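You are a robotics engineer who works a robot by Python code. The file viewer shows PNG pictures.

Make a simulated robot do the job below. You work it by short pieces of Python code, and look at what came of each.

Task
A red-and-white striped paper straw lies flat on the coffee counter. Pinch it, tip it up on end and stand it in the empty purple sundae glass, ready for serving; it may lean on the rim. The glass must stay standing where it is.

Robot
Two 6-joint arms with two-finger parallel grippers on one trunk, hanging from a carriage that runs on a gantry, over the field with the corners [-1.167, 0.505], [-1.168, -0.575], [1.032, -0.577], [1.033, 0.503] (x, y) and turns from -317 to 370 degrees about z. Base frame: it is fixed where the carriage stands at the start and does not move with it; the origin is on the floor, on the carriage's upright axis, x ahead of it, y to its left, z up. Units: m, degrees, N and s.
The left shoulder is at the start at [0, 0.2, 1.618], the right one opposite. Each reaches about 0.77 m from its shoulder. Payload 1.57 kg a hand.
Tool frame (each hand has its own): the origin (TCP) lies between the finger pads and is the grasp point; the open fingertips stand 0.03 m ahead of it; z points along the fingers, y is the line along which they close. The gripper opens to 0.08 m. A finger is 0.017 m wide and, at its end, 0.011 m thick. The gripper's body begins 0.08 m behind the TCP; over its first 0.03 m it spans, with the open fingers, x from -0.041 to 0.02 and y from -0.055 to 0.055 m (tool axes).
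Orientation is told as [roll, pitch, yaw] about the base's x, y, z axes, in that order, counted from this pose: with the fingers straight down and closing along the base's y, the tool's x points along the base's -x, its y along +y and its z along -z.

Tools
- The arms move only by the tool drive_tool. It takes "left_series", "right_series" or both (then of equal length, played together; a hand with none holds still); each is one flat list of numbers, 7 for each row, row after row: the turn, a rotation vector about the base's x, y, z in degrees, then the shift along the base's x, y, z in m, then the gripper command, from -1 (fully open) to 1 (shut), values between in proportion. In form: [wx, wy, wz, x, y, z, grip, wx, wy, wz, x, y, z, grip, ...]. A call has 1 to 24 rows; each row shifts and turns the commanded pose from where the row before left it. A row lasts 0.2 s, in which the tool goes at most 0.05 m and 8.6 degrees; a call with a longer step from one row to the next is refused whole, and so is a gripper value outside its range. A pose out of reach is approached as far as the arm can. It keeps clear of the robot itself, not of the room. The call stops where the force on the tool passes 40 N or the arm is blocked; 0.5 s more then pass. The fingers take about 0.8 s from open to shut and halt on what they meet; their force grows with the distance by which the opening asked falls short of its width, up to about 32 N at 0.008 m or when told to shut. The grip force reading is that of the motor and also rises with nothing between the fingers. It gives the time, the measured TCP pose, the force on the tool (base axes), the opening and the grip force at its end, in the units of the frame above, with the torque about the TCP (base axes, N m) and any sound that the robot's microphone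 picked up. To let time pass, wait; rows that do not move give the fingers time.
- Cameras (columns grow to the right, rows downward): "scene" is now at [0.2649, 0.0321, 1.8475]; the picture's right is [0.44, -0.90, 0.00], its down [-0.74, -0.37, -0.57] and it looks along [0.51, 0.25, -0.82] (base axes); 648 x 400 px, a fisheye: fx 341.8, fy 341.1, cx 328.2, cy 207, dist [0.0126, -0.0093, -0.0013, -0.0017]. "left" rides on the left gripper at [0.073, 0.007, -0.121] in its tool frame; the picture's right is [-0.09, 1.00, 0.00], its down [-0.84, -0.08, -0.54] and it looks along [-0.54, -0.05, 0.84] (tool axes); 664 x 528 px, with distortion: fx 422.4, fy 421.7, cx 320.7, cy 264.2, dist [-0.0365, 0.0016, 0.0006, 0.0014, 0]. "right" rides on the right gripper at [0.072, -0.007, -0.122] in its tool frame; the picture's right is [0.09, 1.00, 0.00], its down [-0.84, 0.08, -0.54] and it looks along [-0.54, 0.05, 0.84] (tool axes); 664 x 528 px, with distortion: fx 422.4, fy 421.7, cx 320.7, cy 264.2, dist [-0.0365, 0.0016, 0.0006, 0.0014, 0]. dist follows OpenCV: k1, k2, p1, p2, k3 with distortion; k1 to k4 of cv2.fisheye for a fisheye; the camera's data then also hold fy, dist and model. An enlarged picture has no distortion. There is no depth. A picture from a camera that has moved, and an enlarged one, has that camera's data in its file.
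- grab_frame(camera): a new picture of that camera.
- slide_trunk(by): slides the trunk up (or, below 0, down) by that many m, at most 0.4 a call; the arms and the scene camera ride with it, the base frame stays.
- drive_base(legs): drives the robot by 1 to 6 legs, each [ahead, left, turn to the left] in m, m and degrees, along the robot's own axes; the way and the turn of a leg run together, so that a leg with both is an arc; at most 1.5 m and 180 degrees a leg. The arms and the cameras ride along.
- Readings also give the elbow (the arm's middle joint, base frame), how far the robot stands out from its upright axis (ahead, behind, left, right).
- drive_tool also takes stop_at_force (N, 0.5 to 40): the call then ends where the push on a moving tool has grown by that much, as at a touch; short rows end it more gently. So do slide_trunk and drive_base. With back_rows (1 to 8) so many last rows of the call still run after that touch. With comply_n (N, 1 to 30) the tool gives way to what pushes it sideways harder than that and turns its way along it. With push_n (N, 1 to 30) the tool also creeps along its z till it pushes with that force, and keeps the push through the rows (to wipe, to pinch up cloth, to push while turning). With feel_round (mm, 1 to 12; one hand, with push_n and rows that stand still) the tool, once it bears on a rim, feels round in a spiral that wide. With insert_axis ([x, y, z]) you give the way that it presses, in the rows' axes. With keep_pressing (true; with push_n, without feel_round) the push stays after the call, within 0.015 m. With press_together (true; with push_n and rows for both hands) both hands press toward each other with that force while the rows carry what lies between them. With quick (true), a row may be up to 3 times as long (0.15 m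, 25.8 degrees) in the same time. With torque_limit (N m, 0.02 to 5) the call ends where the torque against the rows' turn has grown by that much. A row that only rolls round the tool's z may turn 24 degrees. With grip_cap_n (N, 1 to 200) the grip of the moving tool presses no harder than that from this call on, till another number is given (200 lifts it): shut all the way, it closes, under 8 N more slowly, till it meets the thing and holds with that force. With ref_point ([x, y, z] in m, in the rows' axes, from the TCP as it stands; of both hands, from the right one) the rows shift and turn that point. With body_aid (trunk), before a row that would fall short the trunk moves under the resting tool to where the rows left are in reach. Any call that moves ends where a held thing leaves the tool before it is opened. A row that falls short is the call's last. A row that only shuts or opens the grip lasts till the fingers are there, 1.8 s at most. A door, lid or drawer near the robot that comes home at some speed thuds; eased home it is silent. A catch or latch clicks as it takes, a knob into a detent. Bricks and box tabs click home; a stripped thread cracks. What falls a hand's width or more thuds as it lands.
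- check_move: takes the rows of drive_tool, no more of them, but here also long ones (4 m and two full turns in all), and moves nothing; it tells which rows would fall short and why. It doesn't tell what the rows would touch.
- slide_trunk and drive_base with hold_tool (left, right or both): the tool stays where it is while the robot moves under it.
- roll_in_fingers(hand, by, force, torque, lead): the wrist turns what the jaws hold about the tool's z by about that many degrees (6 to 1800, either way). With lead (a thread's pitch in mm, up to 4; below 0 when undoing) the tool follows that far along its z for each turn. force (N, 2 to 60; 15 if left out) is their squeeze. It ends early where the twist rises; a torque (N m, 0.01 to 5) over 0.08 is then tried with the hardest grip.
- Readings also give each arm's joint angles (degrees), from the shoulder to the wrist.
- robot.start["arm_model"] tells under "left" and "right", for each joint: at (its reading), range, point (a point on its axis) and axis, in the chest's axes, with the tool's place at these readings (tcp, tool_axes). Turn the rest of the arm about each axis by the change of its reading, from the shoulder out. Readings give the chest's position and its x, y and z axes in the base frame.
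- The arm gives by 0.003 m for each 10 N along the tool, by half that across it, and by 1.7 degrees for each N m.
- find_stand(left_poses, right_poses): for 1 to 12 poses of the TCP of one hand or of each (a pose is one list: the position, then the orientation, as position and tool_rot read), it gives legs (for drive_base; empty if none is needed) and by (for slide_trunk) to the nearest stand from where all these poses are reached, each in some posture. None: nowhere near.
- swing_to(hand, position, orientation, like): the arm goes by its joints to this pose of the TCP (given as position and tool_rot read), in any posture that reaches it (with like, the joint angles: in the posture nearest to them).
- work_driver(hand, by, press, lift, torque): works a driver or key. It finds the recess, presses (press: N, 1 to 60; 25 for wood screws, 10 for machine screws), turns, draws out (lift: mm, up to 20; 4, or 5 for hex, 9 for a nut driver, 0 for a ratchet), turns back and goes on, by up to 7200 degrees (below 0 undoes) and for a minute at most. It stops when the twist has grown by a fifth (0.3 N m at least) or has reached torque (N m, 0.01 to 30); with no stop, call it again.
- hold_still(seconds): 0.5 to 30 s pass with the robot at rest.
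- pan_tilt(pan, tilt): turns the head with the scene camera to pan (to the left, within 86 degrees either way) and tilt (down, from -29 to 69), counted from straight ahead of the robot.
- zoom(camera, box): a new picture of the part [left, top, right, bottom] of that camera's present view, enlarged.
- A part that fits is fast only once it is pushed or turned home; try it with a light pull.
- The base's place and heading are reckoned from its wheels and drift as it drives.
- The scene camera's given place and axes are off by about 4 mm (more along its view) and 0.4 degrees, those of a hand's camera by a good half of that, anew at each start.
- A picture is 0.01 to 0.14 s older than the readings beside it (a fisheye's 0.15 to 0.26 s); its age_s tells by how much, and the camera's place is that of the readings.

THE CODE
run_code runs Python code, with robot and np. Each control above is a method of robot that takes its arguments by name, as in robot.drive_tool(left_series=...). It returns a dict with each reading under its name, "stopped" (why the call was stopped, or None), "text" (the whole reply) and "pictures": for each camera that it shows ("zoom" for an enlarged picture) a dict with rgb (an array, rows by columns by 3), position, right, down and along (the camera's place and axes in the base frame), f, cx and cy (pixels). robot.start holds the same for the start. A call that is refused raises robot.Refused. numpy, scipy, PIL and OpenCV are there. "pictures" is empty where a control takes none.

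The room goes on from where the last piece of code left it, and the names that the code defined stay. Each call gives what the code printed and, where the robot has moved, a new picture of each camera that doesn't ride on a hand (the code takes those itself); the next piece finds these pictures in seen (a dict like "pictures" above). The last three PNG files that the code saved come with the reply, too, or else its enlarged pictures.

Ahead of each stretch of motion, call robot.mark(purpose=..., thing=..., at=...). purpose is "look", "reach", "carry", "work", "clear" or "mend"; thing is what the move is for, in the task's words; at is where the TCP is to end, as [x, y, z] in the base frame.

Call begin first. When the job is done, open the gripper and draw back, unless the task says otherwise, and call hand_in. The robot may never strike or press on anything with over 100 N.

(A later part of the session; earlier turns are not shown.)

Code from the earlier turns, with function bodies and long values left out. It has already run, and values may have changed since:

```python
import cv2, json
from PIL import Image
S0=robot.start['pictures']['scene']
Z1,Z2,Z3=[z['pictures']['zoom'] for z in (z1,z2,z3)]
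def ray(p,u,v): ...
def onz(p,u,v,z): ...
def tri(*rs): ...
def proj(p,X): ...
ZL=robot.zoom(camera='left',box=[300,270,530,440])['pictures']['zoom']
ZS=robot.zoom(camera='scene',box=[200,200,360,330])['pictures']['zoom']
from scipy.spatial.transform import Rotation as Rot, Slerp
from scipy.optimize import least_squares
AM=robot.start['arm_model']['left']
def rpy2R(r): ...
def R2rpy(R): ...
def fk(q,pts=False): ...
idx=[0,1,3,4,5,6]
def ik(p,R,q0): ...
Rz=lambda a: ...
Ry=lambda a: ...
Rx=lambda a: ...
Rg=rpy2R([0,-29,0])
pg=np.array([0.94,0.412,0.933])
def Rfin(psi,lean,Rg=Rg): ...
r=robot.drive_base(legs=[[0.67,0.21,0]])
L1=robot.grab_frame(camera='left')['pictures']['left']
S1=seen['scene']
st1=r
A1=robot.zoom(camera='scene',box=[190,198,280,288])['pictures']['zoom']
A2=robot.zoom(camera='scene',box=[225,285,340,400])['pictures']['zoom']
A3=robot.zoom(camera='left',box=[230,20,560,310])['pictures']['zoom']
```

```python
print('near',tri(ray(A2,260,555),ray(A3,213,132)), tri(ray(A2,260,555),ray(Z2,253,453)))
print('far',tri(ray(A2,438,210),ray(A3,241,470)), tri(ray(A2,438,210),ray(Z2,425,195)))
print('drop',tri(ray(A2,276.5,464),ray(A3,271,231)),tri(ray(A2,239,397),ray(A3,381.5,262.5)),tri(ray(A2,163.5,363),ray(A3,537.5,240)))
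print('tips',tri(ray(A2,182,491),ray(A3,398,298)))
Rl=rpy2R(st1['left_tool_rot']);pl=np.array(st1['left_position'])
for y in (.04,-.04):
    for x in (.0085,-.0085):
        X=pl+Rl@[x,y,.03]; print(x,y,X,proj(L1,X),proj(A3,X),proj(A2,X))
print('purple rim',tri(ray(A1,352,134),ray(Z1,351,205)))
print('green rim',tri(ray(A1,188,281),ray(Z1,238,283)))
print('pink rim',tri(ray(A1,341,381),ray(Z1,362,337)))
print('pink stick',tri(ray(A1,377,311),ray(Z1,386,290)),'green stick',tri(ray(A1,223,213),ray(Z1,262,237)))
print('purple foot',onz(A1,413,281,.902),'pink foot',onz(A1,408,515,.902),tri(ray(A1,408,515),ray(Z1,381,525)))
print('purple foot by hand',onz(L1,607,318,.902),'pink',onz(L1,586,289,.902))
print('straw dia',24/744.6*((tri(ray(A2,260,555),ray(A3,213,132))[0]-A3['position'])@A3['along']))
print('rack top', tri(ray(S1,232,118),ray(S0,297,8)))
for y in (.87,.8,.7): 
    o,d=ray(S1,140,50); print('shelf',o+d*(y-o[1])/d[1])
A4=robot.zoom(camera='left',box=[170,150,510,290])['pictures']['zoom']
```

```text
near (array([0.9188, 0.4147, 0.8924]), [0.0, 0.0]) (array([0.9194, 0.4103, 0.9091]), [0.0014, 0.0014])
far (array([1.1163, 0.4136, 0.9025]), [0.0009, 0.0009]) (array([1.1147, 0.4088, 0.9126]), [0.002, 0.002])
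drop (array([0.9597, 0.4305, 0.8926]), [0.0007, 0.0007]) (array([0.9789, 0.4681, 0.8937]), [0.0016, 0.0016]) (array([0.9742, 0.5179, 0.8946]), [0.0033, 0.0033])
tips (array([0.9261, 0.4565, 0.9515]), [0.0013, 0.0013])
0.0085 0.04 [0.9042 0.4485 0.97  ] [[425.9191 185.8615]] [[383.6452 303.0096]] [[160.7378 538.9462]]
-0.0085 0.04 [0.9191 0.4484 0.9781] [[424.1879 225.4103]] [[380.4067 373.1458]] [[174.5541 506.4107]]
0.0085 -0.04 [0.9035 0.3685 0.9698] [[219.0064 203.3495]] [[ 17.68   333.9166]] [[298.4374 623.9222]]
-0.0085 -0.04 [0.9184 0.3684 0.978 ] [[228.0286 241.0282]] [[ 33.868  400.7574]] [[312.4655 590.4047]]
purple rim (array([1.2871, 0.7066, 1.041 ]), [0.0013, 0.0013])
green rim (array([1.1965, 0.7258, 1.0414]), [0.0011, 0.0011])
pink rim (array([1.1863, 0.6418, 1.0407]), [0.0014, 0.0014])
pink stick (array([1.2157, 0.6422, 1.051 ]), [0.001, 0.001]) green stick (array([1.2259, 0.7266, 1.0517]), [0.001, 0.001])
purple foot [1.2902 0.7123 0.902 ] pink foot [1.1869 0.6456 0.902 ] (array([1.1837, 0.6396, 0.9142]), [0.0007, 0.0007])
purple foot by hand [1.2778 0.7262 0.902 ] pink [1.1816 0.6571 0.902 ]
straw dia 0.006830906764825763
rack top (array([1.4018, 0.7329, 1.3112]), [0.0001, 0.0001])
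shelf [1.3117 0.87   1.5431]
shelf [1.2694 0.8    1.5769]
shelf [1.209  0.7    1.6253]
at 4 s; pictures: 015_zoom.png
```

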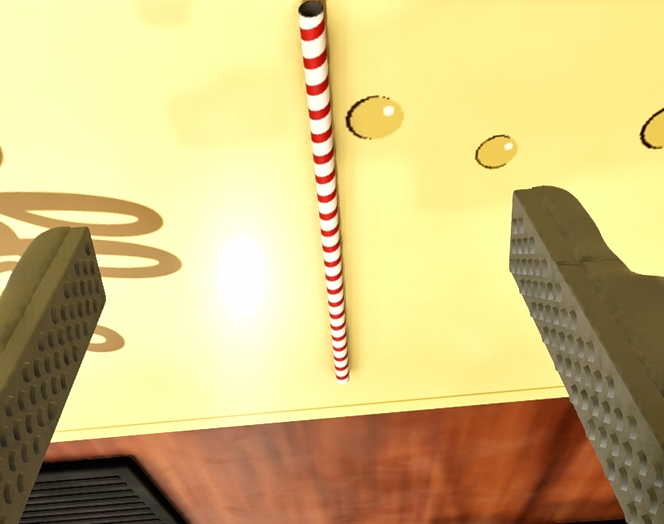

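```python
def adj(p,m,b=None,c=None):
    q=dict(p);C=np.stack([p['right'],p['down'],p['along']],1)
    pos=np.array(p['position'])+C@m[:3];C=C@Rot.from_rotvec(m[3:6]).as_matrix()
    if b is not None:
        B=Rot.from_rotvec([0,0,b[2]]).as_matrix();pos=B@(pos-c)+c+[b[0],b[1],0];C=B@C
    q['position']=pos;q['right'],q['down'],q['along']=C.T;return q
# (picture, camera, stand)
PI={'Z1':(Z1,'s',0),'Z2':(Z2,'s',0),'ZS':(ZS,'s',0),'ZL':(ZL,'l',0),'A1':(A1,'s',1),'A2':(A2,'s',1),'A3':(A3,'l',1),'A4':(A4,'l',1),'L1':(L1,'l',1)}
OB={'near':(.0034,[('A2',260,555),('A3',213,132),('Z2',253,453),('ZL',478,344)]),
'far':(.0034,[('A2',438,210),('A3',241,469),('Z2',425,196),('ZL',421,400)]),
'd1':(0,[('A2',276.5,464),('A3',271,231),('Z2',264,390)]),
'd2':(0,[('A2',239,397),('A3',381.5,262.5),('Z2',219.5,341),('ZL',533,354.5)]),
'd3':(0,[('A2',163.5,363),('A3',537.5,240),('Z2',134.5,315)]),
'd4':(0,[('A2',188,539),('A3',366,71),('Z2',175,444),('ZL',542,332.5)]),
'c0':(0,[('ZS',501,492),('ZL',54,121)]),
'c0i':(0,[('ZS',493,468),('ZL',93,135)]),
'c2':(0,[('A2',244,28),('Z2',194,56),('A1',504,627)]),
'prim':(None,[('A1',352,134),('Z1',351,205)]),
'grim':(None,[('A1',188,281),('Z1',238,283)]),
'krim':(None,[('A1',341,381),('Z1',362,337)]),
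'kfoot':(None,[('A1',408,513),('Z1',381,525),('L1',586,289)]),
}
# fingertip corners: (pic,u,v,sx,sy)
FT=[('A2',182,491,-1,1),('A2',325,577,-1,-1),('A4',513,191,1,1),('A4',510,266,-1,1),('A4',88,227,1,-1),('A4',106,299,-1,-1)]
names=list(OB)
c0=np.array([0.667,0.208,0])
def unpack(x): return x[0:6],x[6:12],x[12:15],x[15],x[16:19],x[19:].reshape(-1,3)
def res(x):
    ms,ml,b,zm,ft,P=unpack(x);o=[]
    cam={k:adj(p,ms if c=='s' else ml,b if s==0 else None,c0) for k,(p,c,s) in PI.items()}
    for n,X in zip(names,P):
        h,obs=OB[n]
        if h is not None:o.append([(X[2]-zm-h)/.0004])
        for k,u,v in obs:o.append((proj(cam[k],X)[0]-[u,v])/1.5)
    for k,u,v,sx,sy in FT:
        o.append((proj(cam[k],pl+Rl@[sx*ft[0],sy*ft[1],ft[2]])[0]-[u,v])/2.5)
    o+=[ms/[.003,.003,.005,.005,.005,.005],ml/[.0017,.0017,.003,.003,.003,.003],b/[.006,.006,.006],(ft-[.0085,.04,.03])/[.001,.002,.002]]
    return np.concatenate(o)
x0=np.r_[np.zeros(15),.9,.0085,.04,.03,np.concatenate([tri(*[ray(PI[k][0],u,v) for k,u,v in OB[n][1]])[0] for n in names])]
s=least_squares(res,x0,x_scale=.001)
ms,ml,b,zm,ft,P=unpack(s.x)
sd=np.sqrt(np.diag(np.linalg.inv(s.jac.T@s.jac)))
print(s.cost,ms,ml,b,zm,sd[15],ft)
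for n,X in zip(names,P):print(n,X)
print(s.fun.round(1))
```

```text
11.406886980491796 [-0.0011  0.0007 -0.0033 -0.0038 -0.0068 -0.0041] [-0.0001  0.0007  0.0043  0.0004 -0.0028  0.0009] [-0.0009 -0.0016  0.    ] 0.9037870307910099 0.0016636991899842998 [0.0081 0.0412 0.0295]
near [0.9099 0.414  0.907 ]
far [1.107  0.4138 0.9071]
d1 [0.9507 0.4292 0.9038]
d2 [0.9698 0.4653 0.9038]
d3 [0.9657 0.5138 0.9039]
d4 [0.8995 0.4527 0.9038]
c0 [0.5058 0.1776 0.9037]
c0i [0.5196 0.1908 0.9039]
c2 [1.1512 0.5802 0.9037]
prim [1.2803 0.7159 1.0345]
grim [1.1885 0.7343 1.0358]
krim [1.1787 0.6495 1.0353]
kfoot [1.1771 0.6488 0.9056]
[-0.4 -0.8  0.4 -0.1  0.4 -0.1 -0.1 -0.5  0.1 -0.1  0.8  0.4  0.8  0.1  0.1  0.2  0.1  0.5  0.   0.2  0.1  0.2  0.   0.2  0.1  0.1  0.8  0.4  0.4 -0.2  0.1
 -0.2  0.2 -0.1  0.2  0.4 -0.2 -0.1 -0.6 -0.2 -0.5  0.2 -0.1  0.1 -0.   0.3 -0.1  0.2  0.2 -0.6 -0.2 -1.2 -0.5 -0.6  0.2  0.4 -0.6 -1.  -0.5 -0.7 -0.2  0.4
  0.4  0.1 -0.6 -0.3  0.1  0.1  0.  -0.1 -0.   0.   0.  -0.  -0.   0.1  0.  -0.1 -0.  -0.6 -0.5  0.3  1.1 -0.5  1.   0.8 -0.1 -0.1  0.2  0.3 -0.1 -0.1  0.1
  0.   0.1  0.  -0.  -0.4  0.2 -0.7 -0.8 -1.4 -0.8 -0.   0.4  1.4  0.1 -0.9  0.3 -0.2 -0.3  0.  -0.4  0.6 -0.2]
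at 4 s; pictures: none, as the robot has not moved
```

```python
def pose(r): return np.array(r['left_position']),rpy2R(r['left_tool_rot'])
def rows_from(poses,grips):
    out=[]
    for (p0,Ra),(p1,Rb),g in zip(poses[:-1],poses[1:],grips):
        out+=list(Rot.from_matrix(Rb@Ra.T).as_rotvec(degrees=True))+list(p1-p0)+[g]
    return [float(v) for v in out]
def line(a,b,n,ease=True):
    t=np.linspace(0,1,n+1)
    if ease:t=0.5*t+0.5*(3*t**2-2*t**3)
    sl=Slerp([0,1],Rot.from_matrix([a[1],b[1]]))
    return [(a[0]+(b[0]-a[0])*u,sl(min(u,1)).as_matrix()) for u in t]
def show(r,keys=('time','stopped','left_position','left_tool_rot','left_force','left_grip_width','left_gripper_force','left_joint angles','chest position')):
    for k in keys: print(k,r.get(k))
Rg=rpy2R([0,-18,0])
corner=np.array([0.938,0.414,0.9037])
pg=corner-Rg@[.0085,0,.03];print(pg)
pre=pg+[0,0,.012]
rows=rows_from(line(pose(st1),(pre,Rg),5),np.linspace(-.6,.35,5))
print(robot.check_move(left_series=rows)['text'])
robot.mark(purpose='reach',thing='red-and-white striped paper straw',at=[float(v) for v in pg])
r=robot.drive_tool(left_series=rows,grip_cap_n=6);st2=r;print(r['text'])
L2=robot.grab_frame(camera='left')['pictures']['left']
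Image.fromarray(L2['rgb']).save('l2.png')
B1=robot.zoom(camera='left',box=[240,140,420,283])['pictures']['zoom']
Image.fromarray(B1['rgb']).save('b1.png')
```

```text
[0.9368 0.414  0.9349]
every row is in reach
time: 5.7
left_position: [0.9386, 0.4135, 0.9475]
left_tool_rot: [-0.2, -18.0, 0.1]
left_force: [0.0, 0.9, 0.1]
left_moment: [0.01, 0.02, 0.01]
left_grip_width: 0.0567
left_gripper_force: 0.0
left_joint angles: [1.8, -2.8, 0.0, 60.9, 0.9, -40.1, -1.9]
left_elbow: [0.6901, 0.4114, 1.3131]
right_position: [1.0013, 0.1717, 1.0004]
right_tool_rot: [0.0, 0.0, -0.5]
right_force: [-0.1, -0.2, 1.0]
right_moment: [-0.05, 0.03, -0.02]
right_grip_width: 0.0798
right_gripper_force: 0.0
right_joint angles: [-26.1, 34.4, 0.0, 20.6, 0.0, -55.0, 26.1]
right_elbow: [0.8447, 0.0957, 1.3842]
left joints allow a turn about the tool's z of: [170.0, -170.0]
trunk travel left (down, up): [-0.618, 0.018]
robot x, y, heading: [0.6675, 0.2082, -0.3]
stands out: [0.383, 0.094, 0.265, 0.284]
chest position: [0.6662, 0.21, 1.6182]
chest axes: [[1.0, -0.0082, 0.0], [0.0082, 1.0, 0.0], [0.0, 0.0, 1.0]]
head pan, tilt: [26.4, 55.4]
at 7 s; pictures: scene, l2.png, b1.png
```

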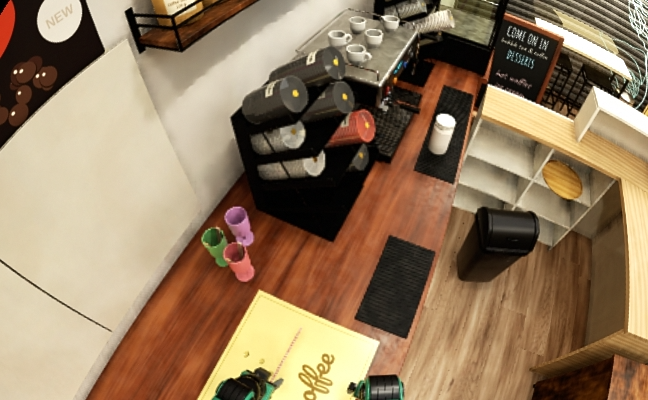

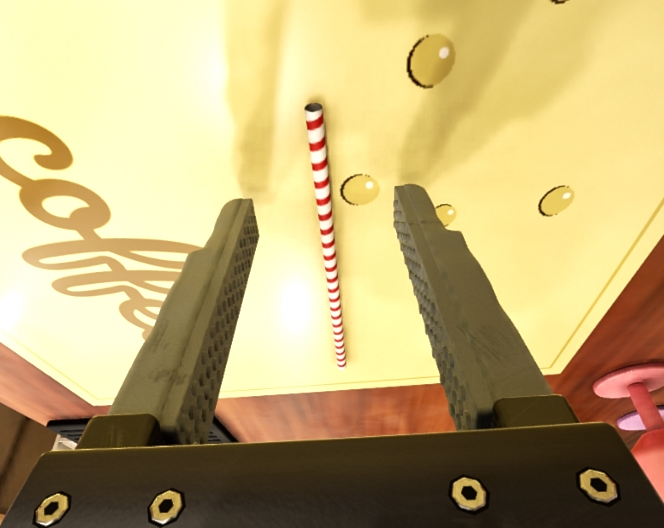

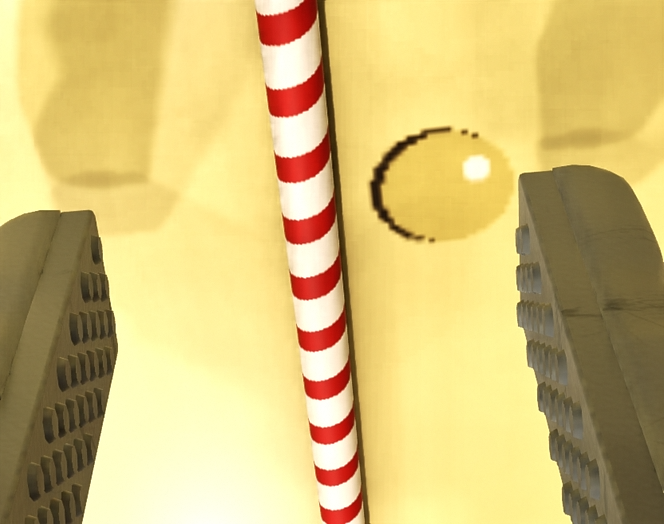

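```python
g=robot.grab_frame(camera='left');print(g['text']);L2b=g['pictures']['left']
Image.fromarray(L2b['rgb']).resize((1328,1056),Image.LANCZOS).save('l2.png')
PI['L2']=(L2,'l',1);PI['B1']=(B1,'l',1)
for n,u,v in (('near',313.5,107),('far',341,366.5),('d1',359.5,189.5),('d3',556,200.5),('d4',430.5,60.5),('kfoot',633,381)):
    print(n,proj(adj(L2,ml),P[names.index(n)]),u,v)
    if n!='kfoot':OB[n][1].append(('L2',u,v))
s=least_squares(res,s.x,x_scale=.001)
ms,ml,b,zm,ft,P=unpack(s.x)
sd=np.sqrt(np.diag(np.linalg.inv(s.jac.T@s.jac)))
print(s.cost,ms,ml,b,zm,sd[15],ft)
for n,X in zip(names,P):print(n,X)
```

```text
taken
near [[311.1189 105.2985]] 313.5 107
far [[341.4599 365.3755]] 341 366.5
d1 [[358.4128 187.8389]] 359.5 189.5
d3 [[554.9238 198.9137]] 556 200.5
d4 [[428.6731  58.9077]] 430.5 60.5
kfoot [[635.42 382.33]] 633 381
13.96121088903785 [-0.001   0.0006 -0.0026 -0.0034 -0.0068 -0.0046] [-0.0002 -0.      0.0056  0.0003 -0.0019  0.0013] [-0.0016 -0.0021 -0.0002] 0.9026157031135195 0.0012808267172945964 [0.0081 0.0411 0.0307]
near [0.9109 0.4142 0.9058]
far [1.1081 0.4139 0.906 ]
d1 [0.9517 0.4294 0.9026]
d2 [0.9706 0.4654 0.9026]
d3 [0.9667 0.514  0.9027]
d4 [0.9004 0.4529 0.9027]
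c0 [0.5061 0.1774 0.9025]
c0i [0.52   0.1905 0.9027]
c2 [1.1522 0.5806 0.9026]
prim [1.2812 0.7162 1.0338]
grim [1.1893 0.7346 1.035 ]
krim [1.1795 0.6498 1.0345]
kfoot [1.1781 0.6492 0.9045]
at 7 s; pictures: l2.png
```

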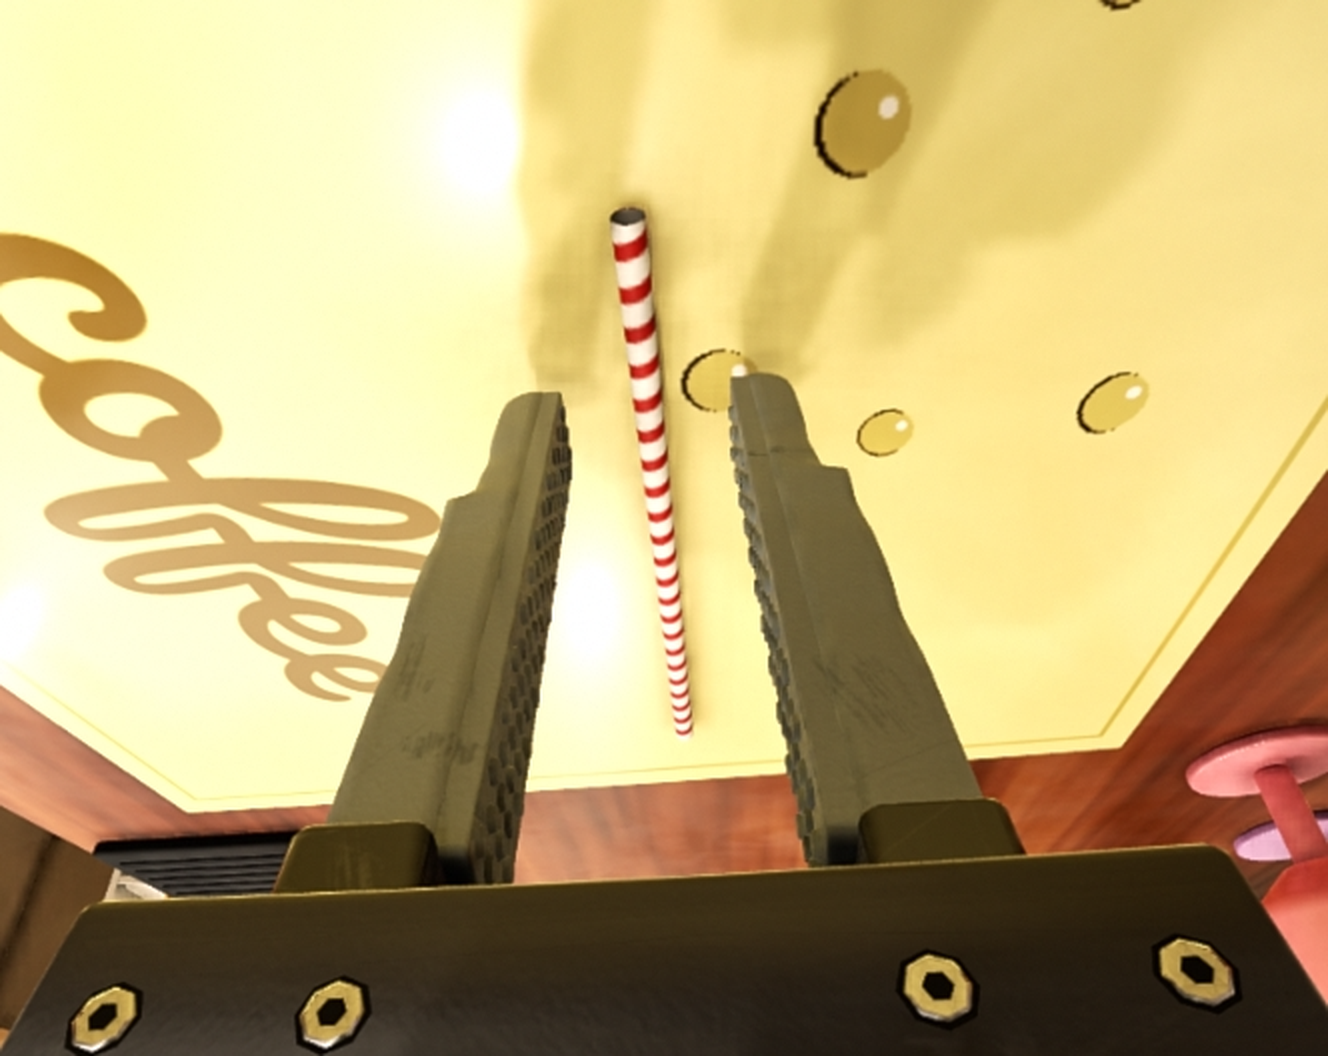

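```python
robot.mark(purpose='reach',thing='red-and-white striped paper straw',at=[0.938,0.414,0.9343])
rows=[]
for dz in (.004,.004,.0025,.0012,.001,.001,.001,.001,.001): rows+=[0,0,0,0,0,-dz,.35]
r=robot.drive_tool(left_series=rows,stop_at_force=2.5);st3=r;show(r)
L3=robot.grab_frame(camera='left')['pictures']['left']
B2=robot.zoom(camera='left',box=[240,110,420,253])['pictures']['zoom']
Image.fromarray(L3['rgb']).save('l3.png');Image.fromarray(B2['rgb']).save('b2.png')
```

```text
time 9.3
stopped stopped in row 7 (left hand): the force on the tool changed by as much as was asked; the commanded pose now lies on the row's line, as far along as the tool got
left_position [0.9364, 0.4138, 0.9352]
left_tool_rot [-0.1, -18.0, 0.1]
left_force [0.0, -0.7, 0.7]
left_grip_width 0.0268
left_gripper_force 0.1
left_joint angles [1.9, -0.8, 0.0, 54.5, 0.9, -35.8, -2.0]
chest position [0.6662, 0.21, 1.6182]
at 10 s; pictures: scene, l3.png, b2.png
```

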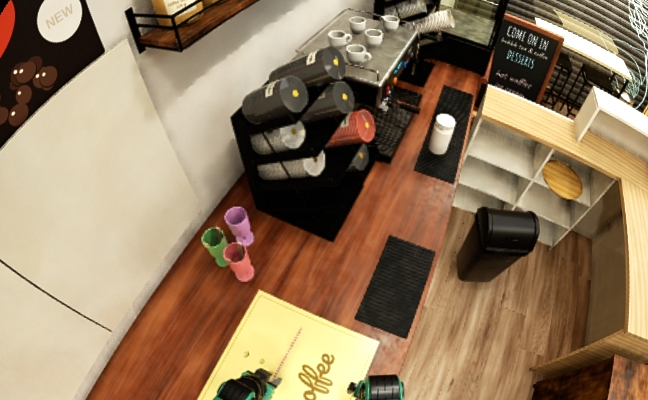

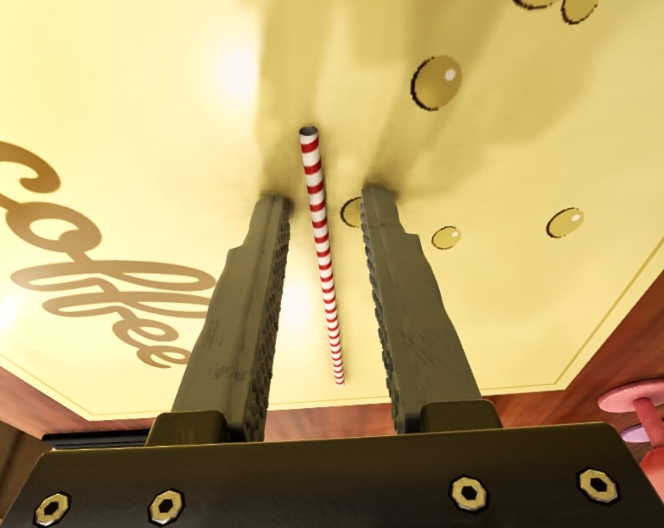

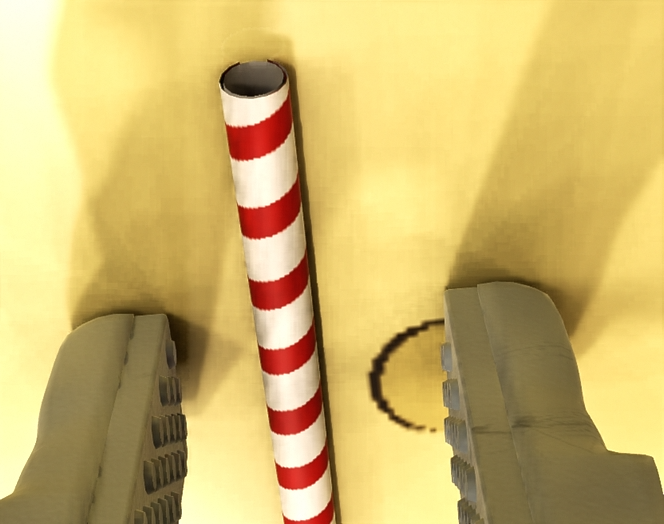

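```python
robot.mark(purpose='reach',thing='red-and-white striped paper straw',at=[0.9364,0.4138,0.9352])
r=robot.drive_tool(left_series=[0,0,0,0,0,0,1],grip_cap_n=6);st4=r;show(r)
import time;time.sleep(.6)
L4=robot.grab_frame(camera='left')['pictures']['left']
B3=robot.zoom(camera='left',box=[240,110,420,253])['pictures']['zoom']
Image.fromarray(L4['rgb']).save('l4.png');Image.fromarray(B3['rgb']).save('b3.png')
```

```text
time 11.5
stopped None
left_position [0.9362, 0.4139, 0.9352]
left_tool_rot [-0.1, -18.0, 0.1]
left_force [0.1, 0.1, 0.2]
left_grip_width 0.0046
left_gripper_force 18.0
left_joint angles [1.9, -0.8, 0.0, 54.5, 1.0, -35.7, -2.1]
chest position [0.6662, 0.21, 1.6182]
at 12 s; pictures: scene, l4.png, b3.png
```

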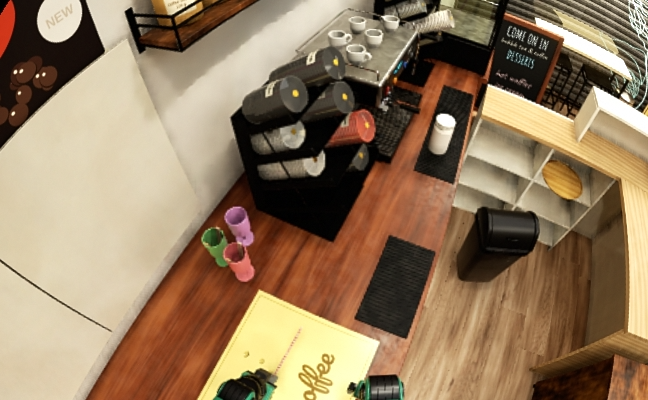

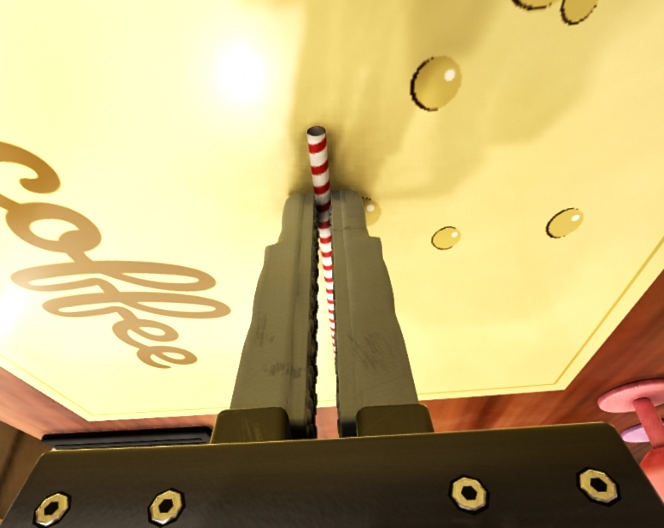

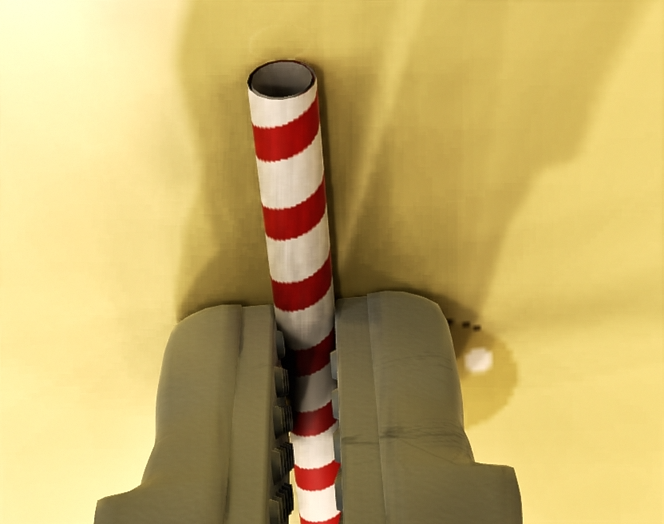

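```python
p4,R4=pose(st4)
topT=R4.T@(np.array([0.9109,0.4139,0.9062])-p4);botT=R4.T@(np.array([1.1081,0.4142,0.9062])-p4)
print(topT,botT)
G=np.array([1.281,0.716,1.034])
ch1=np.array(st4['chest position']);H1=Rz(-.47)
def tcp_for(bot,R): return bot-R@botT
for dx in (0.16,0.19,0.22):
  for psi in (40,50):
    o=[]
    for lean,bz in ((0,1.085),(0,1.0),(15,.945),(22,.945)):
        Rf=Rfin(psi,lean,Rg);p=tcp_for(np.r_[G[:2],bz],Rf)
        q,e=ik(H1.T@(p-ch1-[dx,0,0]),H1.T@Rf,[25,20,0,70,-20,-30,-150]);o.append((q.round(0)[idx].tolist(),round(float(e),3)))
    print(dx,psi,o)
DX=.19;PSI=45
Rf=Rfin(PSI,0,Rg);pf=tcp_for(np.r_[G[0]-DX,G[1],1.085],Rf)
print(pf,np.degrees(Rot.from_matrix(Rf@R4.T).magnitude()))
w=np.array([0,.25,.55,.85]+[1]*17+[.85,.55,.25]);u=np.r_[0,np.cumsum(w)/w.sum()]
t=np.linspace(0,1,25)
wz=np.array([.45,.85,1,1,1,1,1,1,.95,.9,.85,.8,.7,.62,.55,.47,.4,.33,.26,.2,.15,.1,.06,.02]);uz=np.r_[0,np.cumsum(wz)/wz.sum()]
uxy=3*t**2-2*t**3
sl=Slerp([0,1],Rot.from_matrix([R4,Rf]))
path=[(p4+(pf-p4)*[a,a,c],sl(min(bb,1)).as_matrix()) for a,bb,c in zip(uxy,u,uz)]
q=np.array(st4['left_joint angles'])
for p,R in path:
    q,e=ik(H1.T@(p-ch1),H1.T@R,q);print(q.round(0),round(e,3),(p+R@botT).round(3),(p+R@topT).round(3))
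rows=rows_from(path,[1]*24)
print(np.linalg.norm(np.reshape(rows,(-1,7))[:,:3],axis=1).max())
print(robot.check_move(left_series=rows)['text'])
```

```text
[0.033  0.0001 0.0198] [-0.1545  0.0001  0.0807]
0.16 40 [([30.0, 7.0, 92.0, -21.0, -29.0, -158.0], 0.0), ([30.0, 10.0, 68.0, -61.0, -12.0, -116.0], 0.0), ([32.0, 29.0, 36.0, -41.0, -11.0, -135.0], 0.0), ([33.0, 43.0, 14.0, -38.0, -9.0, -137.0], 0.024)]
0.16 50 [([23.0, 9.0, 89.0, -46.0, -38.0, -131.0], 0.0), ([23.0, 13.0, 63.0, -78.0, -27.0, -95.0], 0.0), ([27.0, 33.0, 28.0, -72.0, -20.0, -96.0], 0.0), ([30.0, 43.0, 14.0, -59.0, -18.0, -109.0], 0.044)]
0.19 40 [([33.0, 2.0, 99.0, -15.0, -29.0, -165.0], 0.0), ([33.0, 4.0, 75.0, -45.0, -10.0, -133.0], 0.0), ([34.0, 21.0, 51.0, -19.0, -16.0, -158.0], 0.0), ([35.0, 30.0, 41.0, -12.0, -21.0, -165.0], 0.0)]
0.19 50 [([25.0, 4.0, 96.0, -42.0, -38.0, -136.0], 0.0), ([25.0, 7.0, 72.0, -73.0, -26.0, -101.0], 0.0), ([30.0, 23.0, 48.0, -50.0, -23.0, -120.0], 0.0), ([32.0, 31.0, 37.0, -37.0, -24.0, -133.0], 0.0)]
0.22 40 [([36.0, -3.0, 104.0, -8.0, -29.0, -172.0], 0.0), ([36.0, -1.0, 81.0, -25.0, -9.0, -154.0], 0.0), ([37.0, 14.0, 61.0, -8.0, -18.0, -170.0], 0.0), ([37.0, 22.0, 54.0, -7.0, -26.0, -172.0], 0.008)]
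0.22 50 [([27.0, -1.0, 102.0, -38.0, -37.0, -140.0], 0.0), ([27.0, 1.0, 78.0, -68.0, -24.0, -106.0], 0.0), ([32.0, 16.0, 59.0, -40.0, -24.0, -132.0], 0.0), ([34.0, 23.0, 52.0, -27.0, -29.0, -146.0], 0.0)]
[1.0704 0.6956 1.2569] 148.7117387242253
[  2.  -1.   0.  55.   1. -36.  -2.] 0.0 [1.108 0.414 0.906] [0.911 0.414 0.906]
[  2.  -3.   0.  60.   1. -39.  -2.] 0.0 [1.109 0.416 0.916] [0.912 0.415 0.916]
[  2.  -5.   0.  68.  -0. -46.  -3.] 0.0 [1.11  0.417 0.933] [0.913 0.421 0.935]
[  2.  -6.   0.  76.  -3. -53.  -5.] 0.0 [1.113 0.417 0.951] [0.916 0.43  0.958]
[  2.  -8.   0.  81.  -6. -55.  -8.] 0.064 [1.115 0.416 0.967] [0.92  0.442 0.981]
[  2.  -9.   0.  85. -10. -55. -13.] 0.142 [1.116 0.416 0.981] [0.925 0.458 1.004]
[  3. -11.   0.  89. -13. -55. -19.] 0.209 [1.117 0.419 0.994] [0.931 0.475 1.029]
[  4. -12.   0.  92. -17. -55. -26.] 0.266 [1.118 0.424 1.007] [0.939 0.493 1.053]
[  5. -12.   0.  96. -20. -55. -33.] 0.31 [1.118 0.433 1.019] [0.947 0.511 1.078]
[  7. -12.   0.  98. -23. -55. -41.] 0.341 [1.118 0.443 1.029] [0.956 0.531 1.102]
[  9. -12.   0. 101. -26. -55. -48.] 0.357 [1.117 0.456 1.039] [0.967 0.551 1.125]
[ 10. -11.   0. 102. -29. -55. -56.] 0.36 [1.116 0.472 1.048] [0.977 0.571 1.147]
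[ 11. -10.   0. 103. -32. -55. -63.] 0.351 [1.115 0.489 1.055] [0.988 0.59  1.168]
[ 12.  -8.   0. 103. -35. -55. -71.] 0.328 [1.113 0.508 1.061] [1.    0.609 1.187]
[ 14.  -6.   0. 103. -38. -55. -78.] 0.294 [1.111 0.528 1.066] [1.011 0.627 1.204]
[ 15.  -4.   0. 103. -40. -55. -85.] 0.25 [1.109 0.55  1.07 ] [1.023 0.644 1.22 ]
[ 16.  -2.   0. 102. -41. -55. -92.] 0.199 [1.107 0.572 1.073] [1.034 0.66  1.234]
[  17.    0.    0.  102.  -42.  -55. -100.] 0.141 [1.104 0.595 1.075] [1.045 0.674 1.246]
[  18.    2.    0.  101.  -42.  -55. -107.] 0.08 [1.102 0.618 1.077] [1.055 0.686 1.256]
[  19.    4.    0.  101.  -41.  -55. -115.] 0.015 [1.099 0.64  1.078] [1.064 0.696 1.264]
[  21.    4.    0.  100.  -40.  -50. -123.] 0.0 [1.097 0.662 1.08 ] [1.073 0.704 1.271]
[  24.    3.    0.   99.  -38.  -43. -131.] 0.0 [1.094 0.683 1.081] [1.08  0.71  1.276]
[  26.    3.    0.   99.  -35.  -38. -139.] 0.0 [1.092 0.7   1.083] [1.086 0.714 1.279]
[  28.    3.    0.   98.  -32.  -34. -145.] 0.0 [1.091 0.711 1.084] [1.09  0.716 1.281]
[  29.    3.    0.   98.  -31.  -33. -148.] 0.0 [1.091 0.716 1.085] [1.091 0.716 1.282]
7.325701414986492
left hand would fall short: row 4, 5, 6, 7, 8, 9, 10, 11, 12, 13, 14, 15, 16, 17, 18, 19, 20, 21, 23 (row 4: joint 5 at its end (1 is at the shoulder); short by 0.018 m and 4.0 degrees; another posture of the arm reaches the last pose; with body_aid the robot looks for a place from which the rows are in reach)
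at 12 s; pictures: scene
```

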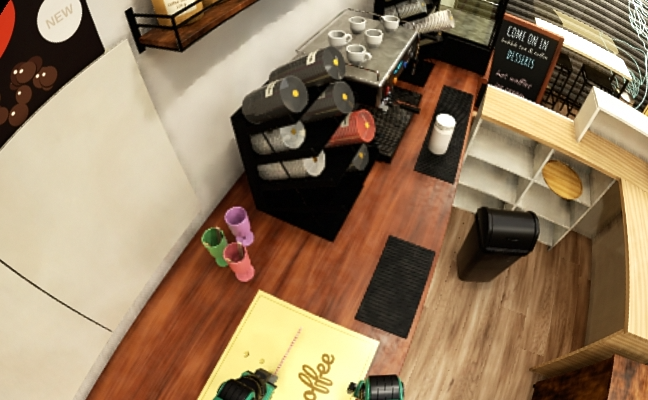

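```python
DX=.21;PSI=47
Rf=Rfin(PSI,0,Rg);pf=tcp_for(np.r_[G[0]-DX,G[1],1.085],Rf)
q0=ik(H1.T@(p4-ch1),H1.T@R4,st4['left_joint angles'])[0]
qf,e=ik(H1.T@(pf-ch1),H1.T@Rf,[29,3,0,98,-31,-33,-148]);print(q0,qf,e)
w=np.array([.3,.7]+[1]*20+[.7,.3]);u=np.r_[0,np.cumsum(w)/w.sum()]
path=[]
for a in u:
    T,RT=fk(q0+(qf-q0)*a);RT=Rot.from_matrix(RT).as_matrix();path.append((H1@T+ch1,H1@RT))
path[0]=(p4,R4)
for p,R in path: print(p.round(3),'bot',(p+R@botT).round(3),'top',(p+R@topT).round(3),'cam',(p+R@[.073,.007,-.121]).round(3))
rows=rows_from(path,[1]*24)
print(np.linalg.norm(np.reshape(rows,(-1,7))[:,:3],axis=1).round(1),np.linalg.norm(np.reshape(rows,(-1,7))[:,3:6],axis=1).max())
print(robot.check_move(left_series=rows)['text'])
```

```text
[  1.7869  -0.8677   0.      54.7023   0.809  -35.8412  -1.819 ] [  28.9562   -0.1033    0.      100.8679  -32.6099  -34.0763 -146.1767] 6.027742779166802e-13
[0.936 0.414 0.935] bot [1.108 0.414 0.906] top [0.911 0.414 0.906] cam [0.829 0.421 1.028]
[0.94  0.417 0.938] bot [1.113 0.412 0.911] top [0.916 0.418 0.909] cam [0.833 0.426 1.029]
[0.95  0.424 0.945] bot [1.122 0.408 0.921] top [0.926 0.428 0.915] cam [0.841 0.436 1.034]
[0.964 0.434 0.954] bot [1.134 0.403 0.935] top [0.941 0.443 0.924] cam [0.853 0.452 1.041]
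[0.977 0.445 0.965] bot [1.144 0.399 0.948] top [0.956 0.458 0.935] cam [0.865 0.468 1.05 ]
[0.989 0.457 0.976] bot [1.151 0.396 0.96 ] top [0.971 0.474 0.947] cam [0.878 0.483 1.06 ]
[1.    0.469 0.988] bot [1.157 0.395 0.969] top [0.984 0.49  0.96 ] cam [0.89  0.499 1.071]
[1.011 0.481 1.   ] bot [1.161 0.396 0.978] top [0.997 0.506 0.973] cam [0.902 0.514 1.084]
[1.02  0.494 1.013] bot [1.163 0.398 0.984] top [1.01  0.522 0.988] cam [0.913 0.528 1.098]
[1.029 0.507 1.026] bot [1.164 0.403 0.99 ] top [1.021 0.538 1.004] cam [0.924 0.542 1.114]
[1.037 0.521 1.04 ] bot [1.164 0.41  0.994] top [1.032 0.554 1.021] cam [0.934 0.555 1.131]
[1.044 0.534 1.054] bot [1.163 0.42  0.997] top [1.041 0.569 1.039] cam [0.944 0.566 1.148]
[1.051 0.548 1.069] bot [1.161 0.433 0.999] top [1.05  0.585 1.058] cam [0.952 0.577 1.167]
[1.056 0.562 1.085] bot [1.158 0.448 1.001] top [1.057 0.6   1.077] cam [0.96  0.587 1.186]
[1.06  0.576 1.1  ] bot [1.154 0.466 1.003] top [1.064 0.614 1.097] cam [0.967 0.595 1.205]
[1.063 0.59  1.117] bot [1.149 0.486 1.006] top [1.069 0.628 1.117] cam [0.973 0.602 1.225]
[1.065 0.604 1.133] bot [1.144 0.51  1.009] top [1.073 0.641 1.138] cam [0.978 0.608 1.245]
[1.066 0.618 1.15 ] bot [1.137 0.535 1.014] top [1.076 0.654 1.159] cam [0.982 0.613 1.264]
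[1.066 0.631 1.167] bot [1.129 0.562 1.02 ] top [1.078 0.666 1.18 ] cam [0.986 0.617 1.283]
[1.065 0.645 1.185] bot [1.12  0.591 1.028] top [1.078 0.677 1.201] cam [0.989 0.619 1.301]
[1.063 0.658 1.202] bot [1.11  0.622 1.038] top [1.078 0.688 1.221] cam [0.991 0.621 1.318]
[1.06  0.671 1.22 ] bot [1.099 0.653 1.051] top [1.077 0.698 1.242] cam [0.992 0.622 1.334]
[1.056 0.683 1.239] bot [1.086 0.684 1.067] top [1.074 0.707 1.262] cam [0.993 0.622 1.35 ]
[1.053 0.691 1.251] bot [1.076 0.707 1.079] top [1.072 0.713 1.276] cam [0.993 0.622 1.36 ]
[1.051 0.695 1.257] bot [1.071 0.716 1.085] top [1.071 0.716 1.282] cam [0.993 0.622 1.364]
[2.1 5.  7.1 7.1 7.1 7.1 7.1 7.1 7.1 7.1 7.1 7.1 7.2 7.2 7.2 7.2 7.2 7.3 7.3 7.3 7.4 7.4 5.2 2.2] 0.022356624885579744
every row is in reach
at 12 s; pictures: scene
```

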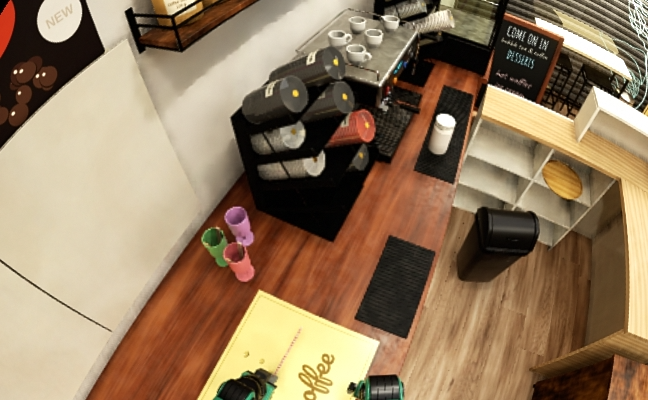

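```python
w=np.array([.05,.3,.7]+[1]*19+[.7,.3]);u=np.r_[0,np.cumsum(w)/w.sum()]
k=np.arange(25);bump=.032*(1-np.exp(-(k/2.6)**1.5))*(1-(k/24)**5)
path=[]
for a,bz in zip(u,bump):
    T,RT=fk(q0+(qf-q0)*a);RT=Rot.from_matrix(RT).as_matrix();path.append((H1@T+ch1+[0,0,bz],H1@RT))
path[0]=(p4,R4)
rows=rows_from(path,[1]*24)
print(np.linalg.norm(np.reshape(rows,(-1,7))[:,:3],axis=1).max(),np.reshape(rows,(-1,7))[:,5])
c=robot.check_move(left_series=rows)['text'];print(c)
if c.startswith('every row'):
    robot.mark(purpose='carry',thing='red-and-white striped paper straw',at=[float(v) for v in path[-1][0]])
    r=robot.drive_tool(left_series=rows);st5=r;show(r)
    L5=robot.grab_frame(camera='left')['pictures']['left']
    Image.fromarray(L5['rgb']).save('l5.png')
    C1=robot.zoom(camera='scene',box=[70,180,280,390])['pictures']['zoom']
    Image.fromarray(C1['rgb']).save('c1.png')
```

```text
7.722845712656294 [ 0.0073  0.0118  0.0139  0.015   0.0136  0.013   0.0129  0.0132  0.0136  0.014   0.0145  0.0149  0.0153  0.0156  0.0158  0.016   0.016   0.016   0.0159
  0.0156  0.0152  0.0147  0.0083 -0.0004]
every row is in reach
time 16.8
stopped None
left_position [1.0518, 0.6943, 1.2561]
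left_tool_rot [-0.3, 71.8, -133.4]
left_force [0.7, 0.1, -0.1]
left_grip_width 0.0051
left_gripper_force 6.9
left_joint angles [28.8, -0.1, 0.0, 100.8, -32.6, -34.2, -146.2]
chest position [0.6662, 0.21, 1.6182]
at 17 s; pictures: scene, l5.png, c1.png
```

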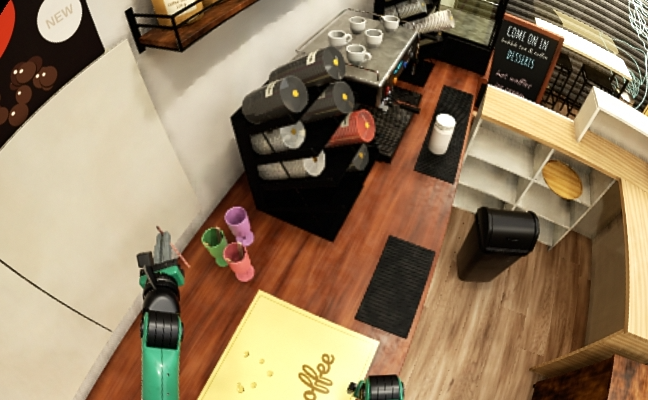

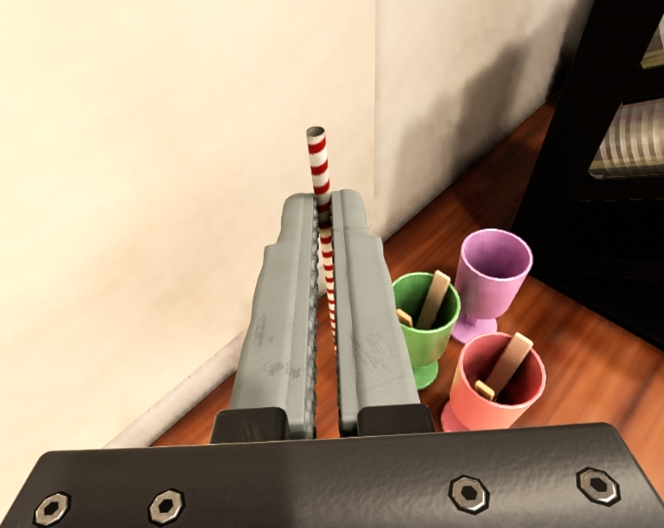

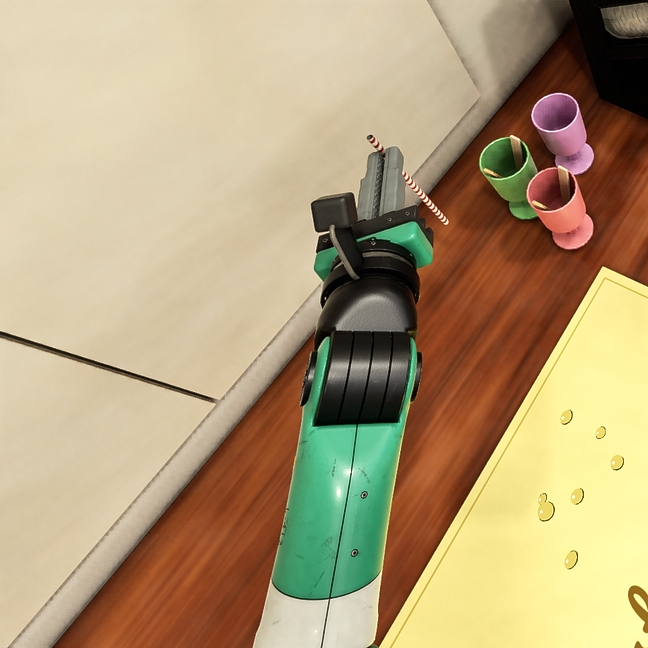

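```python
p5,R5=pose(st5)
print(p5+R5@botT,p5+R5@topT,proj(adj(C1,ms),[p5+R5@botT,p5+R5@topT]),'seen (447,223),(370,138)')
C2=robot.zoom(camera='left',box=[410,215,580,350])['pictures']['zoom']
print(tri(ray(adj(L5,ml),497,254),ray(adj(A1,ms),352,134),ray(adj(Z1,ms,b,c0),351,205)))
def circ(c,z,r): 
    a=np.linspace(0,2*np.pi,60);return np.stack([c[0]+r*np.cos(a),c[1]+r*np.sin(a),np.full(60,z)],1)
def overlay(p,curves,name,sc=2):
    im=cv2.resize(np.ascontiguousarray(p['rgb']),None,fx=sc,fy=sc,interpolation=cv2.INTER_CUBIC)
    for c in curves: cv2.polylines(im,[((proj(p,c)+.5)*sc).astype(np.int32)],False,(0,255,255),1)
    Image.fromarray(im).save(name)
prof=[(1.034,.033),(.955,.029),(.94,.02),(.903,.029)]
overlay(adj(C2,ml),[circ(G,z,r_) for z,r_ in prof],'o1.png')
overlay(adj(Z1,ms,b,c0),[circ(c,z,r_) for z,r_ in prof for c in (G,[1.1893,.7346],[1.1795,.6498])],'o2.png')
overlay(adj(A1,ms),[circ(G,z,r_) for z,r_ in prof],'o3.png')
```

```text
[1.0711 0.7151 1.0841] [1.0718 0.7155 1.2813] [[443.5729 222.9362]
 [368.7105 137.7079]] seen (447,223),(370,138)
(array([1.2791, 0.7139, 1.0359]), [0.0015, 0.0014, 0.0007])
at 17 s; pictures: o1.png, o2.png, o3.png
```

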